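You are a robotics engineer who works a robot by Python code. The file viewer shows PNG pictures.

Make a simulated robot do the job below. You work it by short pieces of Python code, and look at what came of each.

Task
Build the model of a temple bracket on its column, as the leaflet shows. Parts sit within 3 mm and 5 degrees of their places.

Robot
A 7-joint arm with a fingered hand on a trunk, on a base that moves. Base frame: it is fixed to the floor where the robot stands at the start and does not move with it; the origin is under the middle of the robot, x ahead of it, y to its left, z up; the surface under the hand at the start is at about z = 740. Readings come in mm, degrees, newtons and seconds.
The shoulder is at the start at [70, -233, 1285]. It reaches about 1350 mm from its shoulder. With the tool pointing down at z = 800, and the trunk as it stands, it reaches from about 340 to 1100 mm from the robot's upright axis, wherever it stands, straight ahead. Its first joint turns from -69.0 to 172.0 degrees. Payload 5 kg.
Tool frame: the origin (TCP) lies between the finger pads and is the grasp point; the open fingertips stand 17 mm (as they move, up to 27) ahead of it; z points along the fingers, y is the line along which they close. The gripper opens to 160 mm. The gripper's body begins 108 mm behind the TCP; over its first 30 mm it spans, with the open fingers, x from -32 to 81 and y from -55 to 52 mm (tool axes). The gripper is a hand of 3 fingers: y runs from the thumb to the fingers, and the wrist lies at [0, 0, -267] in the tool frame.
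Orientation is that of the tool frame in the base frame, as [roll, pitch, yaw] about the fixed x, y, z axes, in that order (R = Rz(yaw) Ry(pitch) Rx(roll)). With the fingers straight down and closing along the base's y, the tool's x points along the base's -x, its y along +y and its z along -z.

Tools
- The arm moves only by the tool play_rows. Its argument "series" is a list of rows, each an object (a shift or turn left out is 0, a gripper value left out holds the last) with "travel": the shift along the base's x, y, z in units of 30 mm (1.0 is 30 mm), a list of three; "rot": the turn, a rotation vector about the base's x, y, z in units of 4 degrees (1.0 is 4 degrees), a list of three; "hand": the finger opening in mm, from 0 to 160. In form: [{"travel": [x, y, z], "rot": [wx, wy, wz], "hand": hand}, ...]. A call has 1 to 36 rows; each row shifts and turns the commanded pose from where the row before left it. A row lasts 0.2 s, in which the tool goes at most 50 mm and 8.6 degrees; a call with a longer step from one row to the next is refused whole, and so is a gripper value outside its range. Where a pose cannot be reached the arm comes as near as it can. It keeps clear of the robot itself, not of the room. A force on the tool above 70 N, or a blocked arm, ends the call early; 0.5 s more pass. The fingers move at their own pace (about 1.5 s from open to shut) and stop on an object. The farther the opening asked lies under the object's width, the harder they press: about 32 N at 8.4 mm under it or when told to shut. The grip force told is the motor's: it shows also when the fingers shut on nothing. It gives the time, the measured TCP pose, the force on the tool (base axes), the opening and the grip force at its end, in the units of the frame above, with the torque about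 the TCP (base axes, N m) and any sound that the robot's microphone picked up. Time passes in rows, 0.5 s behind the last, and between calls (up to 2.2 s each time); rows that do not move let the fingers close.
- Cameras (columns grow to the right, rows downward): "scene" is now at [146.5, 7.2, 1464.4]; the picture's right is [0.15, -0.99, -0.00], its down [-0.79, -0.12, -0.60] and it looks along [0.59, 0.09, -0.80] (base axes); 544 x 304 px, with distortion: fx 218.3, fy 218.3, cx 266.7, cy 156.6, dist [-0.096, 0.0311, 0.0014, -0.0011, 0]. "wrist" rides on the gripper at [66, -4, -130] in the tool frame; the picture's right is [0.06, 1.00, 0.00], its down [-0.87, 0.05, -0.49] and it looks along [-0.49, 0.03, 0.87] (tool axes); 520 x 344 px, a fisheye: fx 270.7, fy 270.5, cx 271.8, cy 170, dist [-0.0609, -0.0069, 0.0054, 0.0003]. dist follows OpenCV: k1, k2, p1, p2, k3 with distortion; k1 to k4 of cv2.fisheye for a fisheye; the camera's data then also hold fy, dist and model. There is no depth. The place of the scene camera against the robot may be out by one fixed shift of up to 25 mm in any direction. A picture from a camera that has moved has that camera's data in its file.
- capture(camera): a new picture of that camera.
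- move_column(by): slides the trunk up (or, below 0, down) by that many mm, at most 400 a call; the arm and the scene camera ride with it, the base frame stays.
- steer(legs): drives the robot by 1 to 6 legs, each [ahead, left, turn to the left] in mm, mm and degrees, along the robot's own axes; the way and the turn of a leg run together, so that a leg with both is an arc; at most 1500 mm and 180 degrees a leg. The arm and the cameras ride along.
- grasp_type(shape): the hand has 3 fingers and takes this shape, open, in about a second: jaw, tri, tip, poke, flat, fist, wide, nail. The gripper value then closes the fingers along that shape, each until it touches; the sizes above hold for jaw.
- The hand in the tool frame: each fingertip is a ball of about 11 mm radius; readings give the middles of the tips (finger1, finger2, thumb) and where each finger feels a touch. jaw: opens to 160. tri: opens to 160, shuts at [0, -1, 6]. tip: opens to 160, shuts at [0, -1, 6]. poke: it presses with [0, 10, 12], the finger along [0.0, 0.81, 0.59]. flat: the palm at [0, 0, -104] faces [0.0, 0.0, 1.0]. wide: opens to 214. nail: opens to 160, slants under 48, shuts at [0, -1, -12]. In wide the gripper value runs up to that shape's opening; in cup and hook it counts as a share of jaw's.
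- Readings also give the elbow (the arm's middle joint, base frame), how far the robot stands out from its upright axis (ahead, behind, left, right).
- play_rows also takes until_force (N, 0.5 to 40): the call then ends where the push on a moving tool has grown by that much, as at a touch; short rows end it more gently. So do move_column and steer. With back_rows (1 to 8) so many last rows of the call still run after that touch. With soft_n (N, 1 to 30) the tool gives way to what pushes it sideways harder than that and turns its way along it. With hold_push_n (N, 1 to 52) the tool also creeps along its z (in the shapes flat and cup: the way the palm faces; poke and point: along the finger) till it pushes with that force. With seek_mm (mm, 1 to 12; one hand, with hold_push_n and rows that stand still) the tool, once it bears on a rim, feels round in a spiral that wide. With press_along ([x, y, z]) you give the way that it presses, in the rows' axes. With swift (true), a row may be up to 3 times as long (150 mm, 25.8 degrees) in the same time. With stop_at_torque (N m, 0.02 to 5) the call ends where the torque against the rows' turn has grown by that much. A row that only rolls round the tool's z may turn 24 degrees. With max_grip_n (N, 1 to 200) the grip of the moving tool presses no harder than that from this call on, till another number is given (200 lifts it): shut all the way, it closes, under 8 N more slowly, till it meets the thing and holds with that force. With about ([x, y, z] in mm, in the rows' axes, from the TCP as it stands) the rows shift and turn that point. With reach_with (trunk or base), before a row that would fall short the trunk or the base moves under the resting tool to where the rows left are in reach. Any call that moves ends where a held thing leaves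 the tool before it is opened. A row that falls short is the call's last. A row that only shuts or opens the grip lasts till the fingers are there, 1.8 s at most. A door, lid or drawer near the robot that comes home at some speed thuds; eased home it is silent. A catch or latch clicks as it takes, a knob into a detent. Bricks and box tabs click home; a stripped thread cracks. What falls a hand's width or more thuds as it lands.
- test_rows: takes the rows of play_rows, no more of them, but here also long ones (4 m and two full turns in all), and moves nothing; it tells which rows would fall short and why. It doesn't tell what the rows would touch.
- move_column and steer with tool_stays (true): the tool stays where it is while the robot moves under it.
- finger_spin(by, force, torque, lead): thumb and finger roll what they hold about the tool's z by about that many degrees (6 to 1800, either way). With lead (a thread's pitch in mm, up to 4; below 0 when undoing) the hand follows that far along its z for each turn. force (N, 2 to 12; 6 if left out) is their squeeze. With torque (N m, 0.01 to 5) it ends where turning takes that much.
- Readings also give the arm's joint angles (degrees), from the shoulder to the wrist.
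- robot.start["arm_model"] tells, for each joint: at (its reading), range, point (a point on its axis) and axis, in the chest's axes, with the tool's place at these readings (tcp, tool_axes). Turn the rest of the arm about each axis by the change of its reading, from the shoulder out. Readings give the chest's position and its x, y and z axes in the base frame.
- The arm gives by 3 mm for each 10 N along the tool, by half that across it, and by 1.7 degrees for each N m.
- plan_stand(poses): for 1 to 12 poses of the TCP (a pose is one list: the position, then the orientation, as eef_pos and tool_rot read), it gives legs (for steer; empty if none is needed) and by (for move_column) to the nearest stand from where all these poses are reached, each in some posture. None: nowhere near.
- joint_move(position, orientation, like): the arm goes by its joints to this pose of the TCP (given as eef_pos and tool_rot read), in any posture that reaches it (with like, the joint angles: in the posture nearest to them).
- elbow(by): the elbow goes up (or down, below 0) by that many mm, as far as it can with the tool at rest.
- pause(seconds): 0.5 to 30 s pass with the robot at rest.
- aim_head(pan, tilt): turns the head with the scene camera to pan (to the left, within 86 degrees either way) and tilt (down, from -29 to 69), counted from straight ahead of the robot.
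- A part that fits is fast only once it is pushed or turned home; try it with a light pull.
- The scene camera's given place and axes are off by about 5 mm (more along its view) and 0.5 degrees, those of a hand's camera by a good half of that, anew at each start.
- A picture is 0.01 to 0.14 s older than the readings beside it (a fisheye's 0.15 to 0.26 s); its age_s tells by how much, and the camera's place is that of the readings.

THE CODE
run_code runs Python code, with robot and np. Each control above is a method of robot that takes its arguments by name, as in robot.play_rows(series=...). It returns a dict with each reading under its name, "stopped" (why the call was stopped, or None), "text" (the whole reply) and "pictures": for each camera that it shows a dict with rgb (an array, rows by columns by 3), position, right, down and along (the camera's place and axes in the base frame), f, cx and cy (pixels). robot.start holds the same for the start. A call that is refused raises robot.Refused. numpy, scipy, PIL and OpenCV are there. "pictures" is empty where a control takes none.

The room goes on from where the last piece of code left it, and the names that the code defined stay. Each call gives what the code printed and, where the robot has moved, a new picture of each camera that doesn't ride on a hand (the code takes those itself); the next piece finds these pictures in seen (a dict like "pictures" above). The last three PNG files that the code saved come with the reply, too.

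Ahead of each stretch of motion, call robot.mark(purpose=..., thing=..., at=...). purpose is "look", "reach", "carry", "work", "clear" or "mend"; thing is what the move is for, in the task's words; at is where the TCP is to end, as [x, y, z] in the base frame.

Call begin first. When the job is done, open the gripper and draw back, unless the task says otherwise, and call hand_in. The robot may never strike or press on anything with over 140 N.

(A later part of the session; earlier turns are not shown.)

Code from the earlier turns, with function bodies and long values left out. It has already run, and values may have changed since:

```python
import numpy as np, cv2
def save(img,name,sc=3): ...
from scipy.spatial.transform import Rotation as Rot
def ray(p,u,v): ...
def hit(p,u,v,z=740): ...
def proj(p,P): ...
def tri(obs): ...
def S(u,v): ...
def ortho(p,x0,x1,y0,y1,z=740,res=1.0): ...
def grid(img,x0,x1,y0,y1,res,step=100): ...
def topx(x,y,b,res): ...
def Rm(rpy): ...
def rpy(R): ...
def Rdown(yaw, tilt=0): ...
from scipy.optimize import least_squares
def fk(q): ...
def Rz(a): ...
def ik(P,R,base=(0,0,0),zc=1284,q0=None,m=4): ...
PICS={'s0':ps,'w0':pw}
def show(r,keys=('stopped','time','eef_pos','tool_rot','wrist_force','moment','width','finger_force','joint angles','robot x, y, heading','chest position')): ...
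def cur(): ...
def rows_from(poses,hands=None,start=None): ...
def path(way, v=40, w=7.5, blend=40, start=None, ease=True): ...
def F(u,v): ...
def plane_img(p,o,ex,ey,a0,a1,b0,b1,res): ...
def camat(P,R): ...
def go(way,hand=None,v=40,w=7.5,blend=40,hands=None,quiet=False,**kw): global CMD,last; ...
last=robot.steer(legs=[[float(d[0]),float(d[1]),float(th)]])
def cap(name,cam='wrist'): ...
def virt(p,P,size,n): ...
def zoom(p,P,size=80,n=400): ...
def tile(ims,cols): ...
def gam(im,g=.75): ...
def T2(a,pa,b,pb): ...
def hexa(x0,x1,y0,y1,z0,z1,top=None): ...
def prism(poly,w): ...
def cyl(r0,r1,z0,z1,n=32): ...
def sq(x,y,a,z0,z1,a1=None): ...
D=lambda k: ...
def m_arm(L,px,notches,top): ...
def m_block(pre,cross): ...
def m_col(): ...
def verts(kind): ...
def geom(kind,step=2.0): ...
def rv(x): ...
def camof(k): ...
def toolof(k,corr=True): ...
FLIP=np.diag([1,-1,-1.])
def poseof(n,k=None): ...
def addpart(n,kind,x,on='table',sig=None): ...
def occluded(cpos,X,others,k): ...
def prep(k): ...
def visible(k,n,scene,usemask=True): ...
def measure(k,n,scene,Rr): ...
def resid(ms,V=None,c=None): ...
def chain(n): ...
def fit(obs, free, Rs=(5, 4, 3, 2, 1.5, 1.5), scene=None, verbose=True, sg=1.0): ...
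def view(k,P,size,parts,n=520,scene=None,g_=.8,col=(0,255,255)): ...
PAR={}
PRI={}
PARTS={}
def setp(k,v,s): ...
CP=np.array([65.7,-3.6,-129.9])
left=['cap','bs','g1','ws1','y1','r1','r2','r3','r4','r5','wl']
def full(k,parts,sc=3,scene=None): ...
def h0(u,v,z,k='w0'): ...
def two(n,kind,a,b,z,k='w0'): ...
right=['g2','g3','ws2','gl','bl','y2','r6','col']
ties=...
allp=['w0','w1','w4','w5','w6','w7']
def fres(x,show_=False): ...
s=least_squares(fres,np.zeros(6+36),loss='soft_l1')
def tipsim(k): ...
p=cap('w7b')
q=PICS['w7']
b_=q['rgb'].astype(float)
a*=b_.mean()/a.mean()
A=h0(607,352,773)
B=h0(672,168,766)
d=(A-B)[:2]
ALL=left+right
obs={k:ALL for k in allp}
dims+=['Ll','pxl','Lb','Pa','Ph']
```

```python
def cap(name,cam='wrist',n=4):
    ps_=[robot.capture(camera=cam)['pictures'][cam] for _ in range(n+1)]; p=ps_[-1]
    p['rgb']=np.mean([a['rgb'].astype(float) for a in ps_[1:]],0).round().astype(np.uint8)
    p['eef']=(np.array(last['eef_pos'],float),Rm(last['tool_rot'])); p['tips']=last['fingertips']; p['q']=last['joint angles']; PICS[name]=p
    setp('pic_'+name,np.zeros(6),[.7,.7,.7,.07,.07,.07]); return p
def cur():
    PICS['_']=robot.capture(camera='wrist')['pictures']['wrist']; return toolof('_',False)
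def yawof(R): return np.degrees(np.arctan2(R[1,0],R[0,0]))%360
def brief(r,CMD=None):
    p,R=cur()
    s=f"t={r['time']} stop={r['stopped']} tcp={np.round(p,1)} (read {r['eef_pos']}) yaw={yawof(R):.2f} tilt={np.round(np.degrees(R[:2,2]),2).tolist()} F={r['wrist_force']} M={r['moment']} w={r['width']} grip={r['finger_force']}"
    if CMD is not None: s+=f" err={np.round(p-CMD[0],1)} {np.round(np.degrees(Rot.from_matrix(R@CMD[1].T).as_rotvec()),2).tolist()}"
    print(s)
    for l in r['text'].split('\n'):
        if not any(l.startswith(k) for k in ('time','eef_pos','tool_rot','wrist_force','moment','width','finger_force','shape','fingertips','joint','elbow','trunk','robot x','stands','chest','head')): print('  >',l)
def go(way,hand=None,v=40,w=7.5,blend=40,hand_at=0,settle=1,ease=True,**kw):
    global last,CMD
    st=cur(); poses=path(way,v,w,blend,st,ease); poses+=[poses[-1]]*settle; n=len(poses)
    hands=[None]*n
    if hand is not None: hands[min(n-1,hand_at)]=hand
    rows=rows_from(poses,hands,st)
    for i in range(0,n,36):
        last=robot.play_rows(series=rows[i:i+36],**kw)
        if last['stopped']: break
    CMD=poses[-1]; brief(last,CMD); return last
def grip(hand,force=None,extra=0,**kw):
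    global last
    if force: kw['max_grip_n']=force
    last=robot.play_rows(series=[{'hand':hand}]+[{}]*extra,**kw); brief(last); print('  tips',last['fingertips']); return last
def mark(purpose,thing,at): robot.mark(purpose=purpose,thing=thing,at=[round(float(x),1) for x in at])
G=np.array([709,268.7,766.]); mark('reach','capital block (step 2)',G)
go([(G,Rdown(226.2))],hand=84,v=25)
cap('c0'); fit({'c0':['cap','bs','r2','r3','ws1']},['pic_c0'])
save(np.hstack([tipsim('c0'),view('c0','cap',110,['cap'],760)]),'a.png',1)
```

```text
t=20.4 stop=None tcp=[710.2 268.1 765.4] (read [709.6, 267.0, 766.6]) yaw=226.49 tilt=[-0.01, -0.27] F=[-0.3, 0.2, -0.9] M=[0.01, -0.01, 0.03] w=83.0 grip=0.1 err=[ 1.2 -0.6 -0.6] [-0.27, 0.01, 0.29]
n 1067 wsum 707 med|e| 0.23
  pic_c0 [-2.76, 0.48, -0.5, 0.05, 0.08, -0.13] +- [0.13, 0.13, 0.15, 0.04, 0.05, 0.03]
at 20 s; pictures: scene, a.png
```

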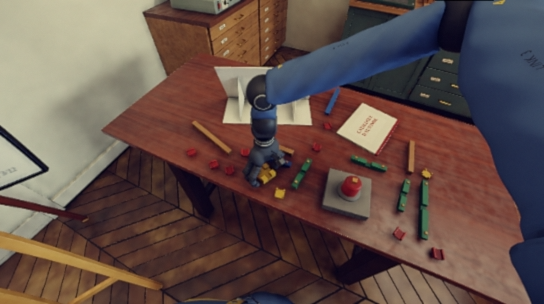

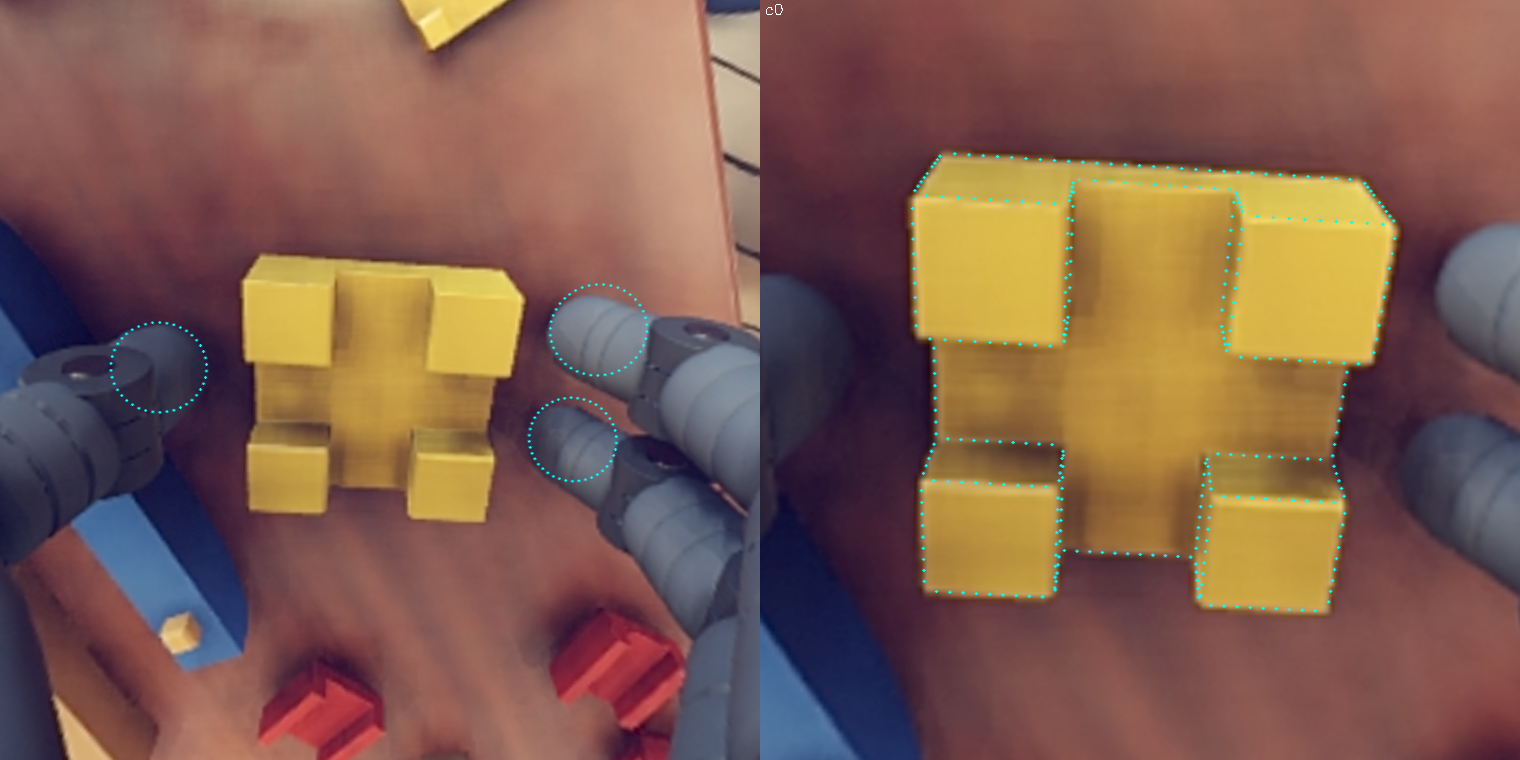

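```python
EST=toolof('c0')
def reading():
    PICS['_']=robot.capture(camera='wrist')['pictures']['wrist']; P,R=toolof('_',False)
    return (P+np.array(last['eef_pos']))/2, Rot.from_matrix([R,Rm(last['tool_rot'])]).mean().as_matrix()
def cur(): return EST
def brief(r,CMD=None):
    p,R=reading()
    s=f"t={r['time']} stop={r['stopped']} read={np.round(p,1)} yaw={yawof(R):.2f} tilt={np.round(np.degrees(R[:2,2]),2).tolist()} F={r['wrist_force']} M={r['moment']} w={r['width']} grip={r['finger_force']}"
    if CMD is not None: s+=f" err={np.round(p-CMD[0],1)} {np.round(np.degrees(Rot.from_matrix(R@CMD[1].T).as_rotvec()),2).tolist()}"
    print(s)
    for l in r['text'].split('\n'):
        if not any(l.startswith(k) for k in ('time','eef_pos','tool_rot','wrist_force','moment','width','finger_force','shape','fingertips','joint','elbow','trunk','robot x','stands','chest','head')): print('  >',l)
def go(way,hand=None,v=40,w=7.5,blend=40,hand_at=0,settle=1,ease=True,**kw):
    global last,CMD,EST
    st=cur(); poses=path(way,v,w,blend,st,ease); poses+=[poses[-1]]*settle; n=len(poses)
    hands=[None]*n
    if hand is not None: hands[min(n-1,hand_at)]=hand
    rows=rows_from(poses,hands,st)
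    for i in range(0,n,36):
        last=robot.play_rows(series=rows[i:i+36],**kw)
        if last['stopped']: break
    CMD=poses[-1]; brief(last,CMD); P,R=reading(); L=np.linalg.norm(CMD[0]-st[0])
    if last['stopped'] or np.linalg.norm(P-CMD[0])>4: EST=(P,R)
    else: EST=(CMD[0]+(.4 if L>100 else .15)*(P-CMD[0]),R)
    return last
def cap(name,cam='wrist',n=4):
    ps_=[robot.capture(camera=cam)['pictures'][cam] for _ in range(n+1)]; p=ps_[-1]
    p['rgb']=np.mean([a['rgb'].astype(float) for a in ps_[1:]],0).round().astype(np.uint8)
    p['eef']=(np.array(last['eef_pos'],float),Rm(last['tool_rot'])); p['tips']=last['fingertips']; p['q']=last['joint angles']; p['est']=EST; PICS[name]=p
    if cam=='wrist':
        P,R=toolof(name,False); dr=np.degrees(Rot.from_matrix(EST[1]@R.T).as_rotvec())
        setp('pic_'+name,np.r_[EST[0]+EST[1]@CP-p['position'],dr],[.8,.8,.8,.08,.08,.08])
    return p
def tohand(n,k,new=None):
    P,R=poseof(n,k); Pt,Rt=toolof(k); B=Rt@FLIP; p=B.T@(P-Pt); r=B.T@R
    yaw=np.degrees(np.arctan2(r[1,0],r[0,0])); t=np.degrees(Rot.from_matrix(r@Rz(-yaw)).as_rotvec())
    addpart(new or n+'H',PARTS[n]['kind'],[*p,t[0],t[1],yaw],'hand',[2,2,1.5,3,3,4]); print('in hand',PAR[new or n+'H'])
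mark('reach','capital block (step 2)',G)
grip(0,20); cap('c1'); tohand('cap','c0'); fit({'c1':['capH']},['capH'],Rs=(4,3,2,1.5))
save(np.hstack([tipsim('c1'),view('c1','capH',110,['capH'],760)]),'a.png',1)
```

```text
t=22.3 stop=None read=[710.8 267.8 765. ] yaw=226.44 tilt=[-0.0, -0.21] F=[0.1, -0.5, -0.5] M=[-0.01, 0.0, 0.04] w=52.9 grip=20.2
  > mean force: [-0.09, 0.12, 0.24]
  > touch: [[14.2, 30.5, 5.8], [-15.7, 29.4, 5.9], [0.0, -28.2, 4.3]]
  tips [[15.3, 36.8, 6.4], [-15.1, 36.8, 5.8], [0.2, -37.1, 4.2]]
in hand [ -1.3   1.1 -23.9  -0.1   0.2 179.9]
n 303 wsum 201 med|e| 0.24
  capH [-0.93, 0.74, -23.67, 0.51, 0.47, 179.91] +- [0.21, 0.22, 0.27, 0.46, 0.35, 0.18]
at 22 s; pictures: scene, a.png
```

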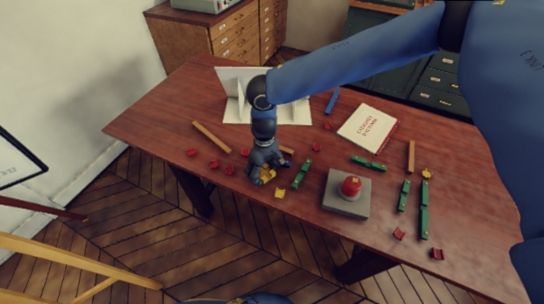

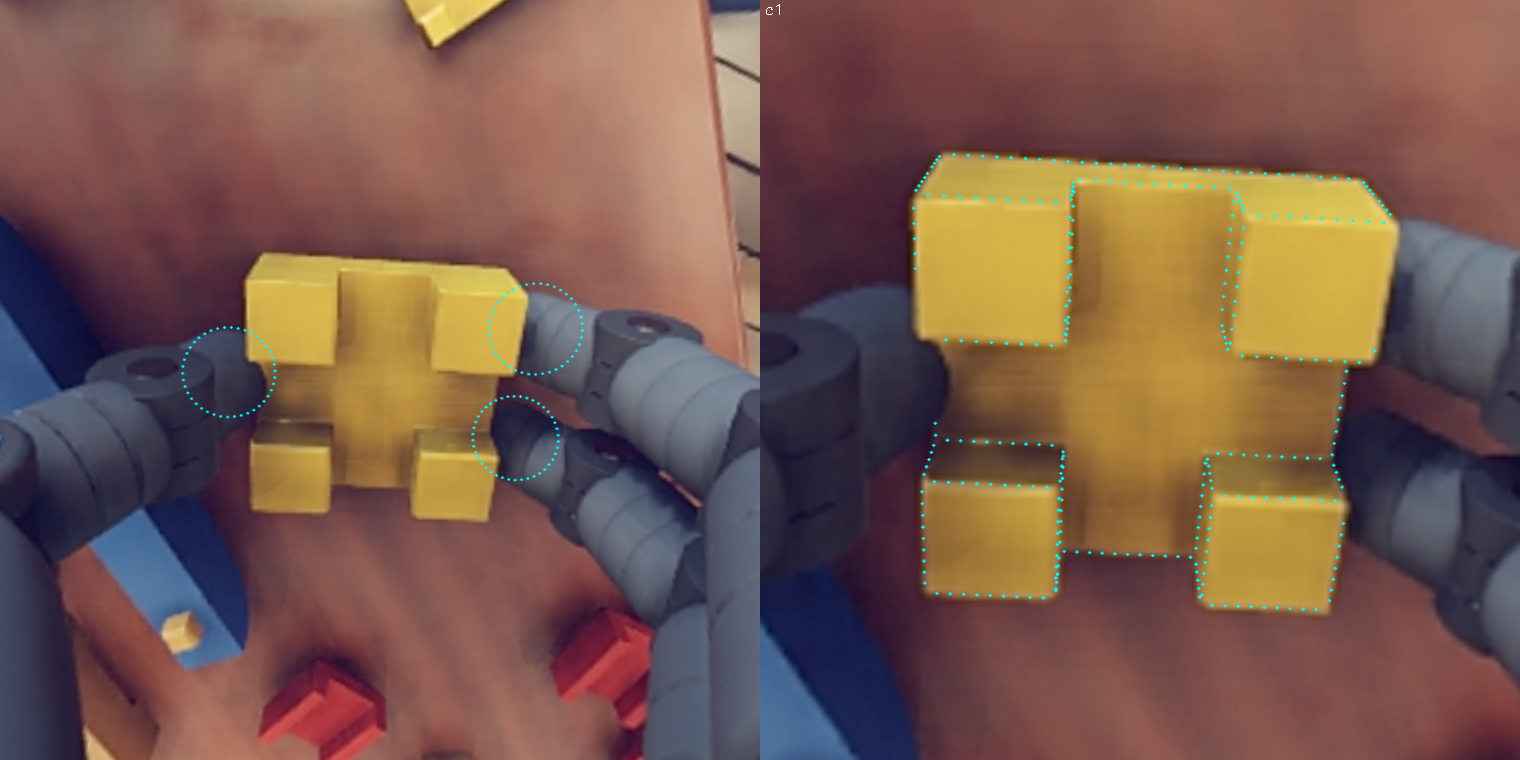

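```python
mark('carry','capital block (step 2)',[656.5,-38.2,865])
go([((709,268.7,850),Rdown(226)),((700,100,905),Rdown(190)),((695,-20,905),Rdown(167.4))])
cap('c2'); 
save(full('c2',['col','capH','g1','g2','g3','r1']),'a.png',1); save(np.hstack([gam(zoom(camof('c2'),[656.5,-38,840],90,760)[0]),gam(zoom(camof('w0'),[656.5,-38,820],120,760)[0])]),'b.png',1)
```

```text
t=25.3 stop=None read=[699.3 -21.7 905.5] yaw=167.41 tilt=[0.28, -0.08] F=[0.0, 0.7, 0.0] M=[0.05, -0.05, 0.0] w=52.9 grip=19.5 err=[ 4.3 -1.7  0.5] [-0.09, -0.28, 0.01]
  > touch: [[15.1, 29.6, 5.6], [-15.4, 29.5, 6.5], [-0.1, -28.1, 5.1]]
at 25 s; pictures: scene, a.png, b.png
```

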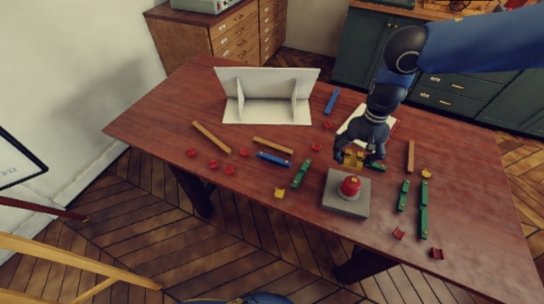

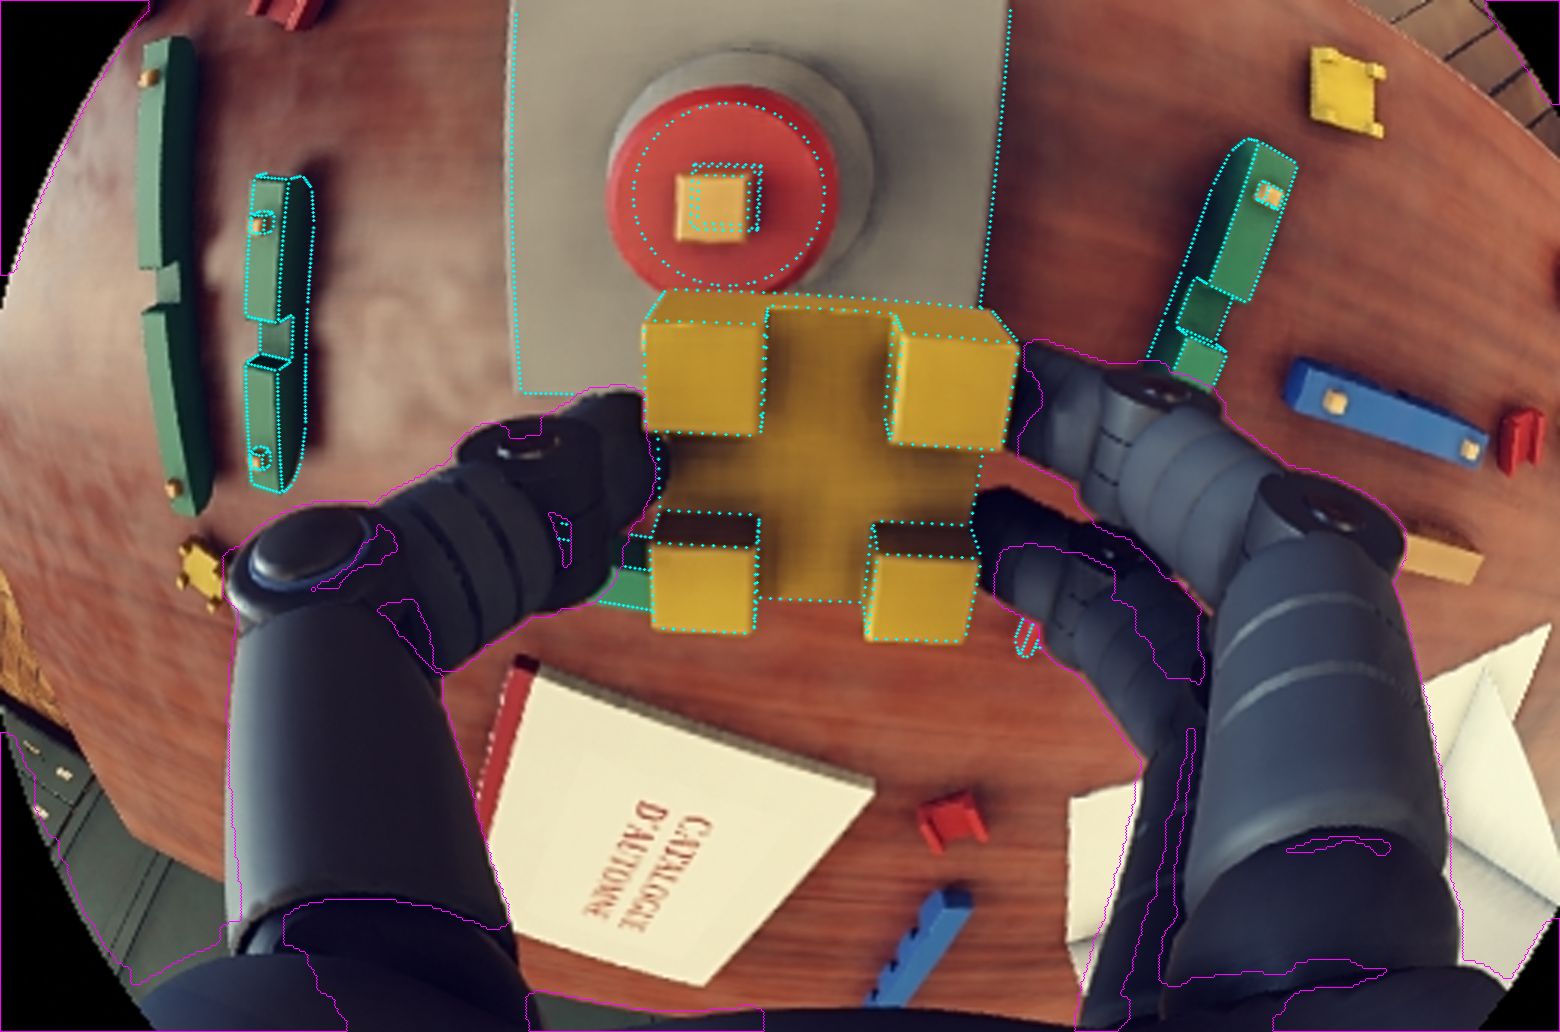

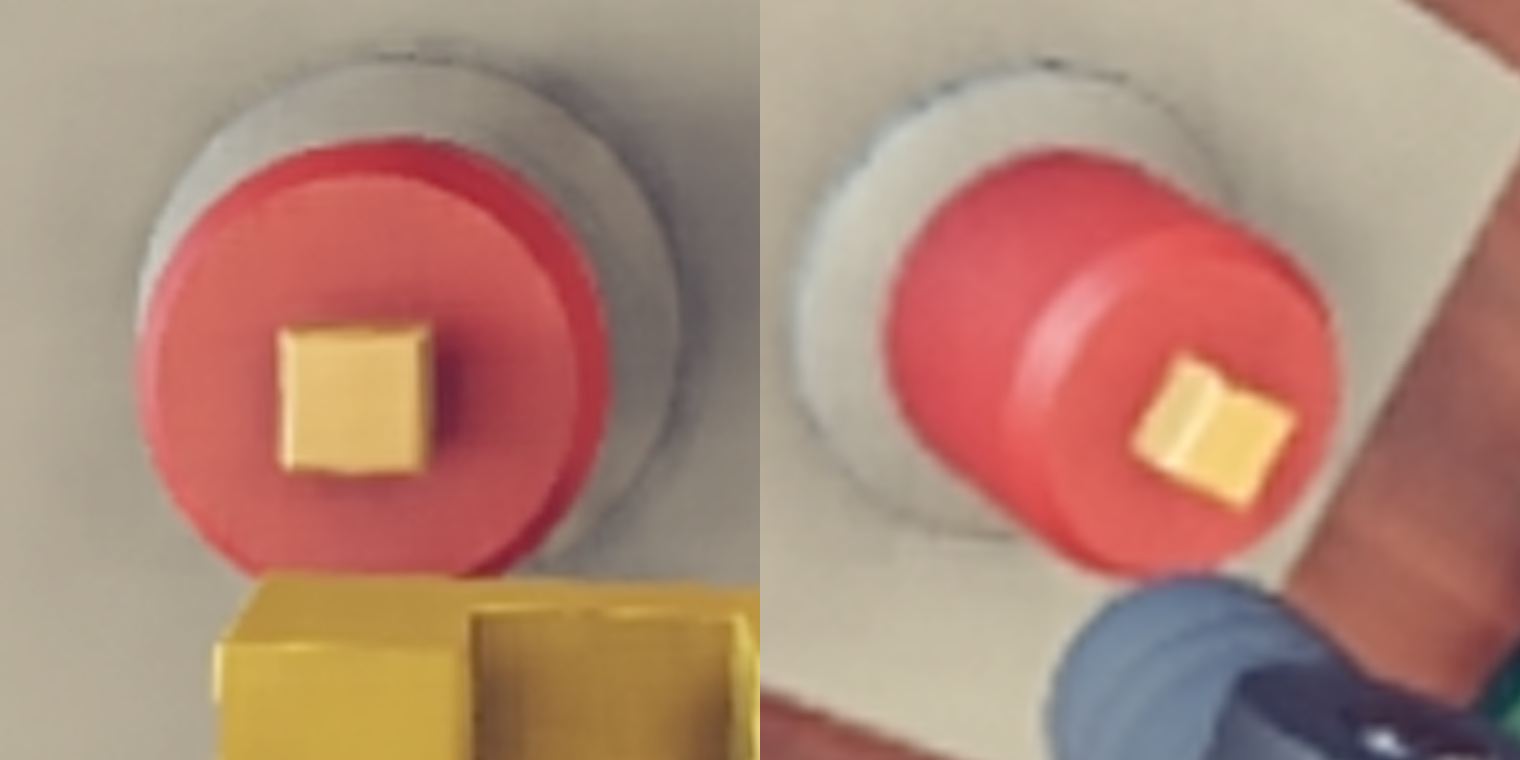

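```python
PAR['CH'][0]=100; PAR['Th'][0]=11; setp('Tc',1,.3); setp('Tt',15,1); setp('Crt',25,2); setp('pc',1,.3); setp('pt',7,1); PRI['CH']=(np.array([100.]),np.array([5.]))
PRI['pic_c2']=(PRI['pic_c2'][0],np.array([1.5,1.5,1.5,.08,.08,.08])); PRI['pic_c0']=(np.zeros(6),np.array([1.3,1.3,1.3,.1,.1,.1]))
obs['c2']=['col','g1','g2','gl','y1','bs','r6','bl','capH']; obs['c0']=['cap','bs','r2','r3','ws1']; obs['c1']=['capH']
fit({'c2':obs['c2']},['pic_c2'],Rs=(4,3,2))
COLD=['CH','Crt','Ts','Th','Tt']
fit({k:['col'] for k in ('w0','w5','c2')},COLD,Rs=(4,3,2),scene=obs)
dims+=COLD
_=fit(obs,ALL+dims+['he6','tz','capH']+['pic_'+k for k in obs if k!='c1'],Rs=(2.5,2,1.5,1.5))
save(np.hstack([view('c2',[656.5,-38,840],90,['col','capH'],760),view('w0',[656.5,-38,820],120,['col'],760)]),'b.png',1)
```

```text
n 2561 wsum 1061 med|e| 0.25
  pic_c2 [0.09, 0.63, -0.77, 0.02, 0.02, -0.09] +- [0.22, 0.21, 0.14, 0.03, 0.04, 0.02]
n 930 wsum 555 med|e| 0.21
CH=99.28(0.57) Crt=25.04(0.12) Ts=16.23(0.53) Th=11.09(1.04) Tt=15.70(0.46)
n 19372 wsum 7228 med|e| 0.15
  cap [709.22, 268.21, 0.0, 0.0, 0.0, 46.17] +- [1.01, 1.03, 0.01, 0.01, 0.01, 0.18]
  bs [784.11, 238.79, 0.0, 0.0, 0.0, 71.48] +- [1.05, 1.08, 0.01, 0.01, 0.01, 0.15]
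  g1 [728.39, 126.44, 0.0, 0.0, 0.0, -24.78] +- [0.95, 0.98, 0.01, 0.01, 0.01, 0.17]
  ws1 [855.7, 249.01, 0.0, 0.0, 0.0, 69.57] +- [1.14, 1.2, 0.01, 0.01, 0.01, 0.16]
  y1 [635.18, 205.82, 0.0, 0.0, 0.0, -8.27] +- [0.94, 0.93, 0.01, 0.01, 0.01, 0.55]
  r1 [869.56, 62.47, 0.0, 0.0, 0.0, -19.12] +- [1.15, 1.18, 0.01, 0.01, 0.01, 0.78]
  r2 [812.04, 360.73, 0.0, 0.0, 0.0, 9.42] +- [1.21, 1.24, 0.01, 0.01, 0.01, 0.56]
  r3 [717.9, 408.4, 0.0, 0.0, 0.0, 20.74] +- [1.2, 1.22, 0.01, 0.01, 0.01, 0.61]
  r4 [736.51, 476.44, 0.0, 0.0, 0.0, 124.13] +- [1.33, 1.38, 0.01, 0.01, 0.01, 0.95]
  r5 [788.93, 586.84, 0.0, 0.0, 0.0, 125.01] +- [1.58, 1.75, 0.01, 0.01, 0.01, 1.91]
  wl [880.82, 526.05, 0.0, 0.0, 0.0, 52.7] +- [1.53, 1.7, 0.01, 0.01, 0.01, 0.16]
  g2 [668.92, -254.6, 0.0, 0.0, 0.0, -24.94] +- [1.21, 1.16, 0.01, 0.01, 0.01, 0.23]
  g3 [801.28, -143.62, 0.0, 0.0, 0.0, 70.76] +- [1.18, 1.21, 0.01, 0.01, 0.01, 0.3]
  ws2 [861.05, -339.13, 0.0, 0.0, 0.0, -19.02] +- [1.58, 1.47, 0.01, 0.01, 0.01, 0.27]
  gl [622.48, -317.07, 0.0, 0.0, 0.0, -18.39] +- [1.32, 1.22, 0.01, 0.01, 0.01, 0.19]
  bl [1186.45, -31.57, 0.0, 0.0, 0.0, -20.49] +- [1.94, 1.79, 0.01, 0.01, 0.01, 0.26]
  y2 [778.57, -381.68, 0.0, 0.0, 0.0, 134.81] +- [1.58, 1.52, 0.01, 0.01, 0.01, 2.0]
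  r6 [1005.25, 7.55, 0.0, 0.0, 0.0, 14.09] +- [1.41, 1.42, 0.01, 0.01, 0.01, 1.03]
  col [656.5, -38.66, 0.0, 0.0, 0.0, -12.81] +- [0.94, 0.94, 0.01, 0.01, 0.01, 0.17]
  he6 [-1.59, -1.89, 0.9, -0.01, 0.2, 0.17] +- [0.94, 0.94, 1.3, 0.06, 0.08, 0.12]
  capH [-0.37, 0.45, -23.91, 0.27, 0.41, 179.68] +- [0.98, 0.99, 1.23, 0.35, 0.28, 0.19]
  pic_w0 [0.16, -0.24, -0.02, -0.05, -0.02, -0.04] +- [0.64, 0.64, 0.57, 0.06, 0.06, 0.05]
  pic_w1 [-0.15, -1.13, 0.19, -0.04, -0.02, -0.13] +- [1.05, 0.99, 0.65, 0.09, 0.12, 0.06]
  pic_w4 [0.86, -2.07, 2.0, -0.15, 0.03, 0.12] +- [1.05, 1.06, 0.86, 0.11, 0.12, 0.07]
  pic_w5 [1.14, 1.51, -1.44, 0.03, 0.09, 0.0] +- [0.9, 0.84, 0.63, 0.08, 0.09, 0.05]
  pic_w6 [0.14, 1.85, 0.97, 0.0, -0.03, 0.03] +- [0.71, 0.66, 0.6, 0.07, 0.09, 0.05]
  pic_w7 [-0.21, -0.44, -0.44, -0.05, 0.03, 0.44] +- [0.71, 0.69, 0.6, 0.07, 0.09, 0.05]
  pic_c2 [0.51, -0.35, -0.5, 0.06, 0.05, -0.03] +- [0.76, 0.78, 0.52, 0.06, 0.06, 0.05]
  pic_c0 [-1.99, 0.33, -0.22, 0.03, 0.06, -0.1] +- [0.69, 0.68, 0.64, 0.07, 0.07, 0.06]
w=19.95(0.09) h=25.08(0.25) nw=21.69(0.31) he=10.06(1.88) cl=23.89(3.83) ps=7.63(0.26) ph=6.27(0.26) pc=1.00(0.30) pt=7.84(0.21) Ls=144.25(0.38) px=54.15(0.17) Lws=180.42(0.51) Lwl=261.15(1.39) ww=20.08(0.12) wh=22.85(0.25) Ka=58.41(0.19) Kc=21.10(0.11) Kht=12.95(0.45) Khf=22.52(0.39) KH=34.35(0.36) Kb=43.62(2.90) Ra=32.05(0.14) Rc=21.28(0.19) Rht=6.30(0.41) Rhf=10.96(0.32) RH=18.69(0.30) Rb=23.99(0.63) Ll=239.64(1.09) pxl=102.26(0.59) Lb=223.19(1.95) Pa=159.47(0.41) Ph=33.80(0.54) CH=100.15(0.76) Crt=25.07(0.15) Ts=15.93(0.56) Th=11.18(1.04) Tt=15.44(0.46) tz=740.79(1.35)
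at 25 s; pictures: b.png
```

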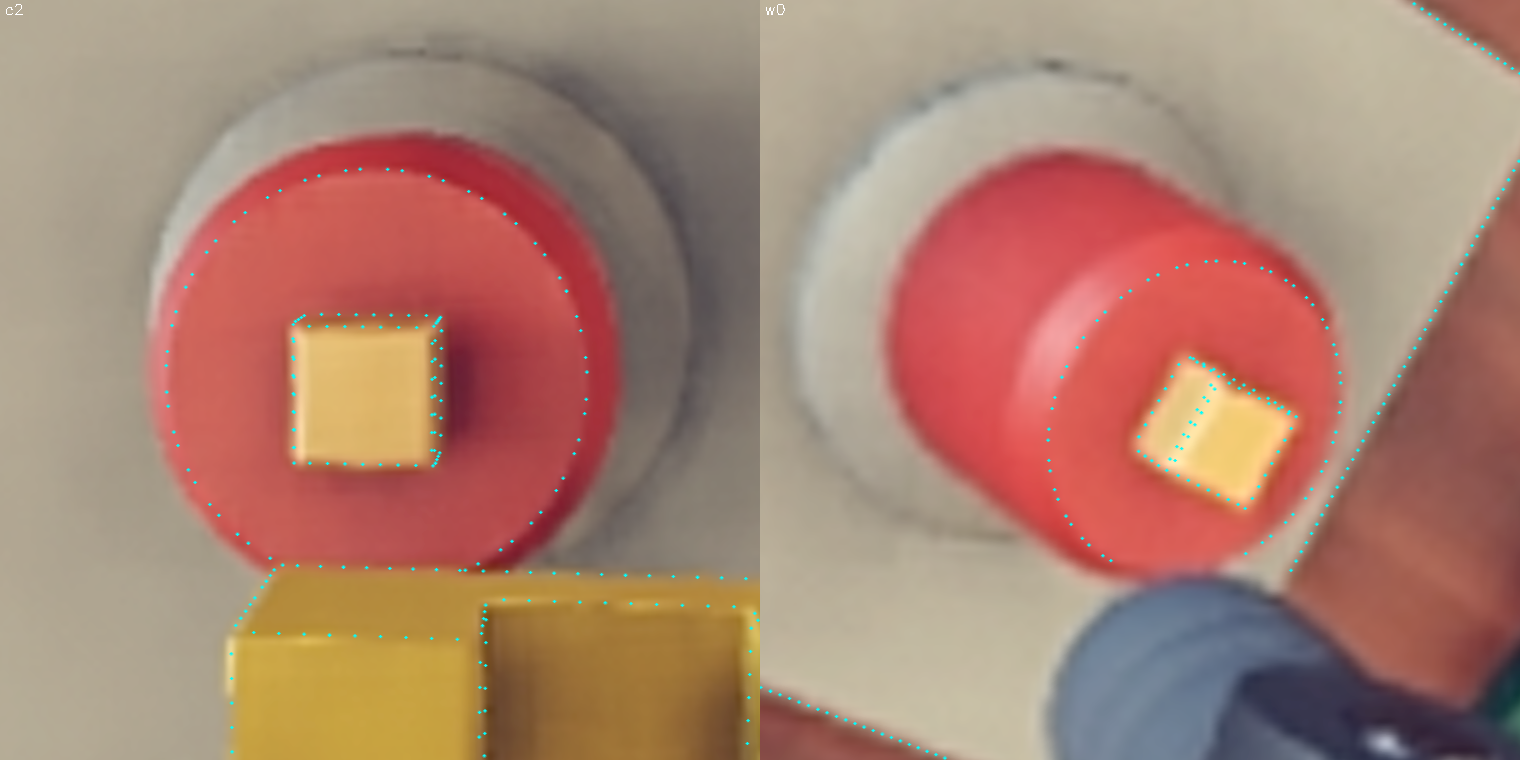

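```python
def toolfor(nH,P,R,level=1.0):
    x=PAR[nH]; r=rv([x[3]*level,x[4]*level,0])@Rz(x[5]); B=R@r.T
    return np.array(P)-B@x[:3], B@FLIP
def slot(x,y,z,yaw=0,base='col'):
    P,R=poseof(base); return P+R@np.array([x,y,z],float),R@Rz(yaw)
def rel(n,k,base='col'):
    P,R=poseof(n,k); Pb,Rb=poseof(base,k); r=Rb.T@R; yaw=np.degrees(np.arctan2(r[1,0],r[0,0]))
    return np.round(np.r_[Rb.T@(P-Pb),np.degrees(Rot.from_matrix(r@Rz(-yaw)).as_rotvec())[:2],yaw],2)
np.set_printoptions(precision=2,suppress=True,linewidth=170)
EST=toolof('c2')
T=toolfor('capH',*slot(0,0,D('CH')+16),level=0); print(T[0],yawof(T[1]))
go([(T[0]+[8,4,14],T[1]),T],v=20,blend=12)
cap('c3'); obs['c3']=['col','g1','g2','gl','y1','bs','r6','bl','capH']
fit({'c3':obs['c3']},['pic_c3','capH'],Rs=(3,2,1.5)); print(rel('capH','c3'), PRI['pic_c3'][0])
save(full('c3',obs['c3']),'a.png',1)
```

```text
[656.25 -38.13 880.85] 167.503468601568
t=26.6 stop=None read=[654.8 -37.8 882.3] yaw=167.48 tilt=[-0.08, -0.01] F=[0.6, 0.1, -0.6] M=[0.01, -0.01, 0.01] w=52.9 grip=19.4 err=[-1.5  0.3  1.5] [-0.01, 0.08, -0.02]
  > touch: [[14.9, 30.2, 6.0], [-15.0, 29.3, 6.1], [0.4, -27.8, 5.1]]
n 2023 wsum 995 med|e| 0.17
  pic_c3 [0.28, -1.07, -0.38, 0.03, -0.0, 0.0] +- [0.22, 0.23, 0.14, 0.04, 0.05, 0.02]
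  capH [-0.3, 0.59, -23.71, 0.17, 0.17, 179.8] +- [0.21, 0.22, 0.26, 0.45, 0.32, 0.17]
[ -0.92   0.07 116.87  -0.2   -0.12   0.07] [ 0.88 -1.44 -0.65  0.03  0.02  0.02]
at 27 s; pictures: scene, a.png
```

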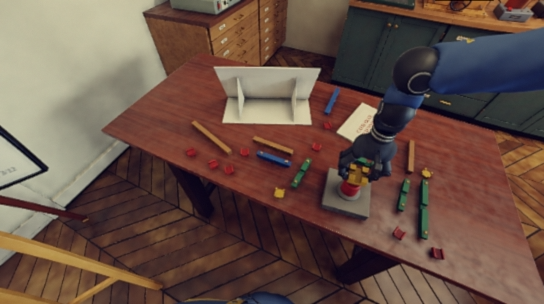

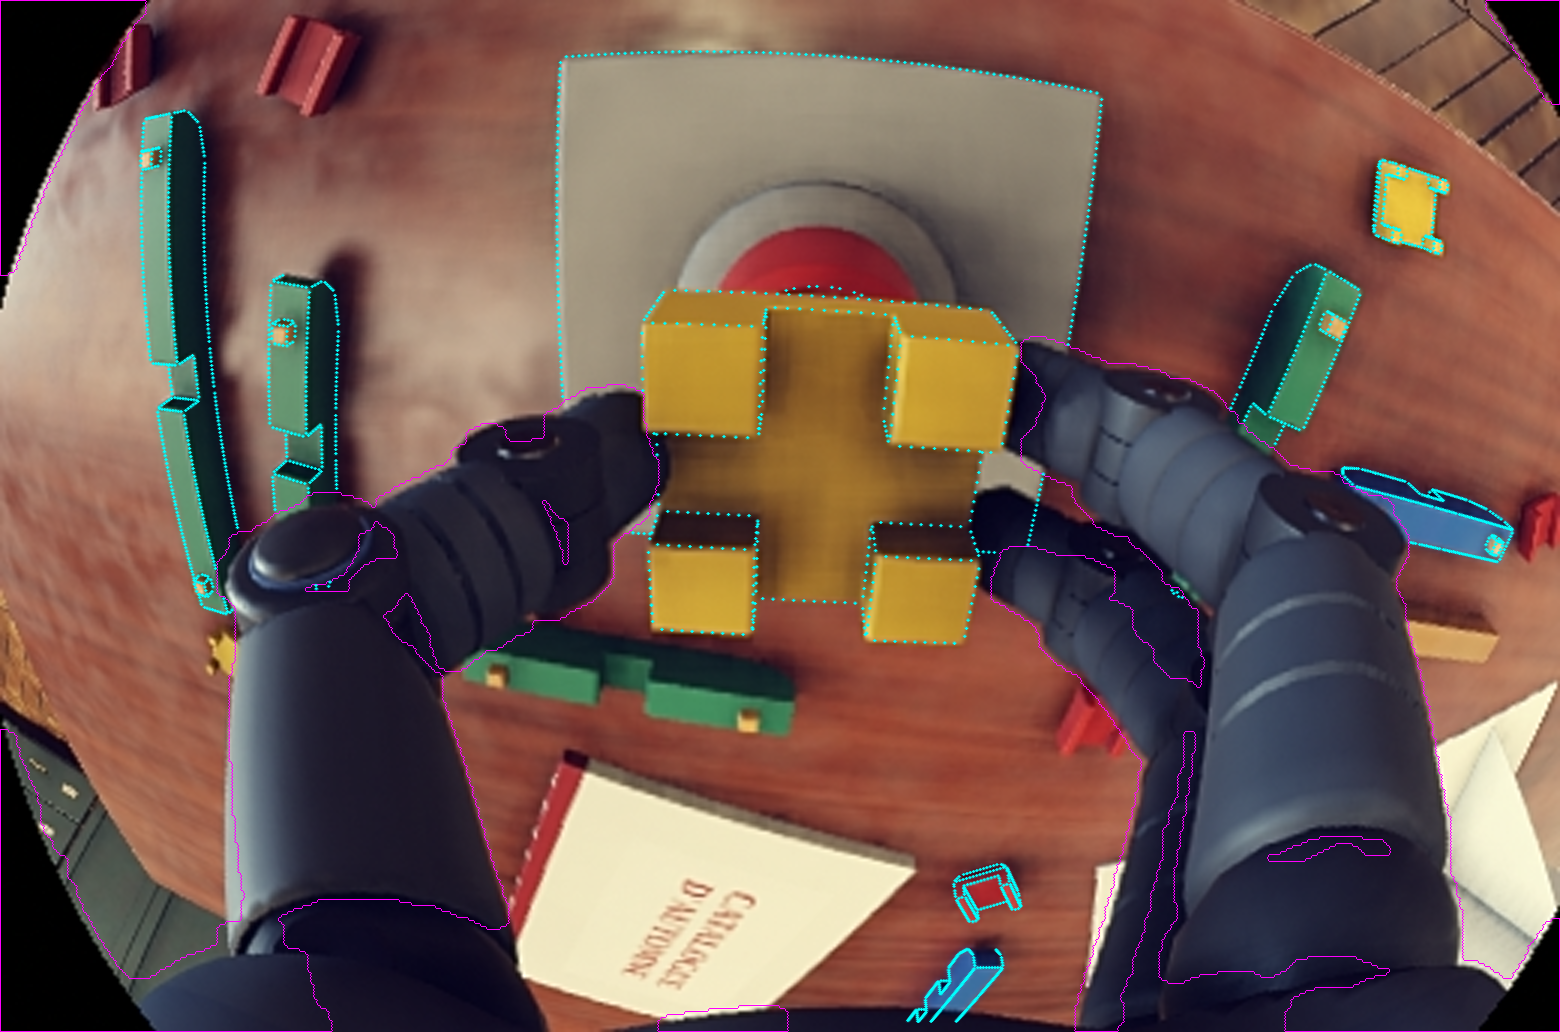

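```python
EST=toolof('c3')
T1=toolfor('capH',*slot(0,0,D('CH')+13.5),level=0); T2_=toolfor('capH',*slot(0,0,D('CH')-3),level=0)
go([T1,T2_],v=3,blend=0.1,ease=False,settle=0,until_force=5)
cap('c4'); obs['c4']=['col','g1','g2','gl','y1','bs','r6','bl','g3','capH']
fit({'c4':obs['c4']},['pic_c4','capH'],Rs=(3,2,1.5)); print(rel('capH','c4'), PRI['pic_c4'][0])
save(full('c4',obs['c4']),'a.png',1)
```

```text
t=27.9 stop=stopped in row 4: the force on the tool changed by as much as was asked; the commanded pose now lies on the row's line, as far along as the tool got read=[655.  -37.3 876.6] yaw=167.55 tilt=[-0.08, -0.03] F=[-0.8, 0.6, 0.6] M=[0.0, 0.03, 0.02] w=52.9 grip=19.8 err=[-1.3  0.7 15. ] [-0.03, 0.08, 0.16]
  > touch: [[14.5, 29.1, 5.8], [-16.1, 29.6, 6.2], [0.0, -29.2, 5.0]]
  > stopped in row 4: the force on the tool changed by as much as was asked; the commanded pose now lies on the row's line, as far along as the tool got
n 2291 wsum 1170 med|e| 0.18
  pic_c4 [-0.1, 0.37, -0.31, -0.05, 0.02, -0.1] +- [0.21, 0.22, 0.14, 0.03, 0.04, 0.02]
  capH [-0.43, 0.78, -23.37, 0.09, 0.8, 179.7] +- [0.22, 0.22, 0.26, 0.45, 0.32, 0.17]
[ -1.59   0.2  112.07  -0.14  -0.75  -0.  ] [ 0.17  0.19  0.11 -0.04  0.04 -0.05]
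at 28 s; pictures: scene, a.png
```

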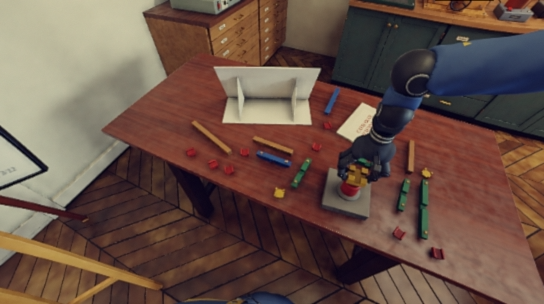

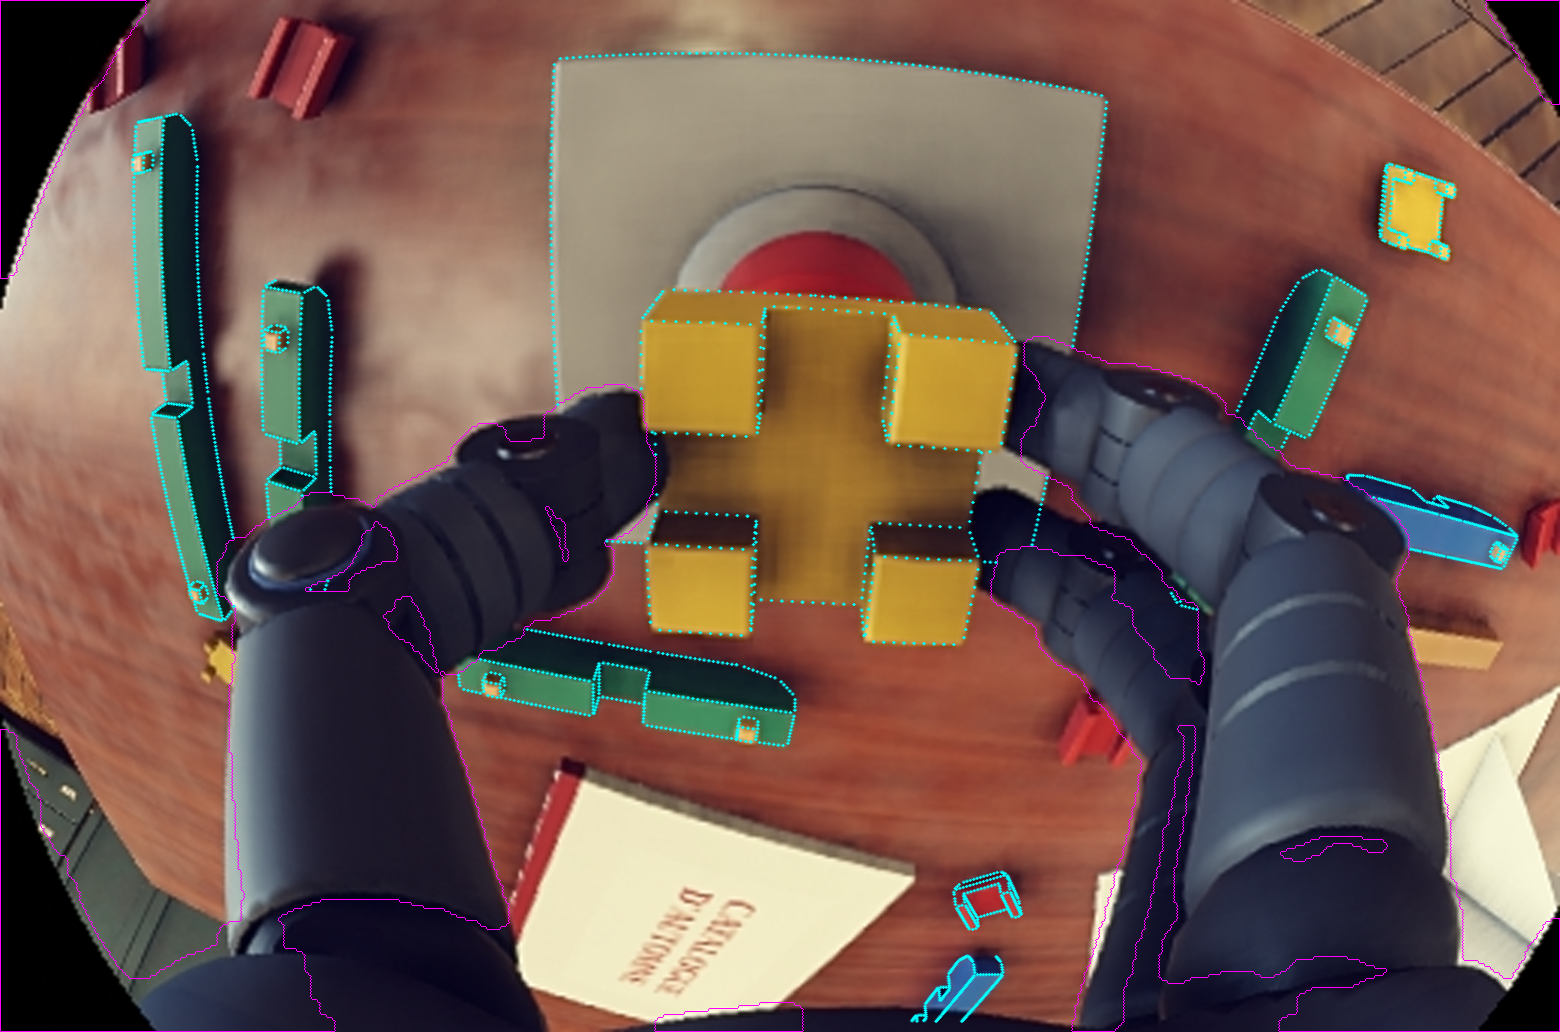

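```python
EST=toolof('c4')
def nudge(d,dyaw=0,n=1,**kw):
    P,R=cur(); return go([(P+np.array(d,float),Rz(dyaw)@R)],v=max(np.linalg.norm(d),.1)/n+1e-3,ease=False,**kw)
Rc=poseof('col')[1]
nudge(Rc@[1.5,-.15,.7])
cap('c5'); obs['c5']=obs['c4']
fit({'c5':obs['c5']},['pic_c5','capH'],Rs=(3,2,1.5)); print(rel('capH','c5'))
for k in ('c2','c3','c4','c5'): print(k,toolof(k)[0],np.degrees(toolof(k)[1][:2,2]),yawof(toolof(k)[1]),PICS[k]['q'])
```

```text
t=28.6 stop=None read=[657.1 -39.5 876.4] yaw=167.49 tilt=[-0.18, -0.09] F=[0.4, -0.1, -0.6] M=[-0.02, 0.0, 0.01] w=52.9 grip=20.2 err=[ 0.9 -1.8 -0.5] [-0.04, 0.12, 0.01]
  > touch: [[15.2, 28.6, 5.7], [-14.9, 30.5, 5.7], [-0.7, -28.9, 4.4]]
n 2331 wsum 1188 med|e| 0.18
  pic_c5 [-1.12, -0.14, 1.21, 0.05, -0.03, 0.01] +- [0.21, 0.21, 0.13, 0.03, 0.04, 0.02]
  capH [-0.3, 0.83, -23.51, 0.18, 0.41, 179.69] +- [0.21, 0.23, 0.25, 0.45, 0.33, 0.18]
[ -0.53  -0.79 112.5   -0.27  -0.32  -0.01]
c2 [699.44 -20.93 904.47] [ 0.32 -0.07] 167.39347750381705 [108.9, 42.2, -117.6, 125.3, -70.4, 2.6, 90.1]
c3 [655.48 -37.74 881.37] [-0.05 -0.01] 167.46082740432627 [108.0, 45.1, -119.3, 130.3, -69.7, -0.8, 91.7]
c4 [654.78 -37.25 876.22] [-0.06 -0.04] 167.48591325315942 [107.3, 45.0, -119.2, 130.0, -69.6, -1.3, 91.5]
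c5 [655.75 -38.41 876.8 ] [-0.11 -0.07] 167.4941361419379 [107.4, 45.1, -119.2, 129.8, -69.7, -1.1, 91.2]
at 29 s; pictures: scene
```

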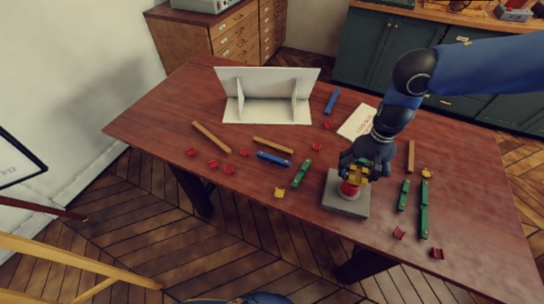

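```python
def seek(push=8,mm=3,n=3,**kw):
    global last,EST
    if mm: kw['seek_mm']=mm
    last=robot.play_rows(series=[{}]*n,hold_push_n=push,**kw); brief(last); EST=reading(); return last
seek(8,3)
cap('c6'); obs['c6']=obs['c4']
fit({'c6':obs['c6']},['pic_c6','capH'],Rs=(4,3,2,1.5)); print(rel('capH','c6'))
save(full('c6',obs['c6']),'a.png',1)
```

```text
t=32.4 stop=stopped in row 3: it sank and bears again, or is held from two sides; the commanded pose is now the measured one read=[657.3 -38.4 863.4] yaw=167.51 tilt=[-0.19, -0.03] F=[1.0, 1.0, 1.5] M=[0.0, 0.0, -0.04] w=52.9 grip=20.2
  > mean force: [0.3, -0.07, 3.94]
  > touch: [[15.4, 28.8, 6.5], [-15.9, 28.8, 5.9], [0.2, -28.4, 5.5]]
  > the tool went since the first touch: [0.7, 1.1, -11.6]
  > stopped in row 3: it sank and bears again, or is held from two sides; the commanded pose is now the measured one
n 2291 wsum 1192 med|e| 0.19
  pic_c6 [0.2, 0.08, 1.59, 0.07, -0.09, -0.04] +- [0.21, 0.2, 0.13, 0.03, 0.04, 0.02]
  capH [-0.35, 0.78, -23.61, 0.0, 0.33, 179.75] +- [0.21, 0.22, 0.25, 0.44, 0.32, 0.17]
[  0.49  -0.19 100.09  -0.05  -0.25   0.04]
at 32 s; pictures: scene, a.png
```

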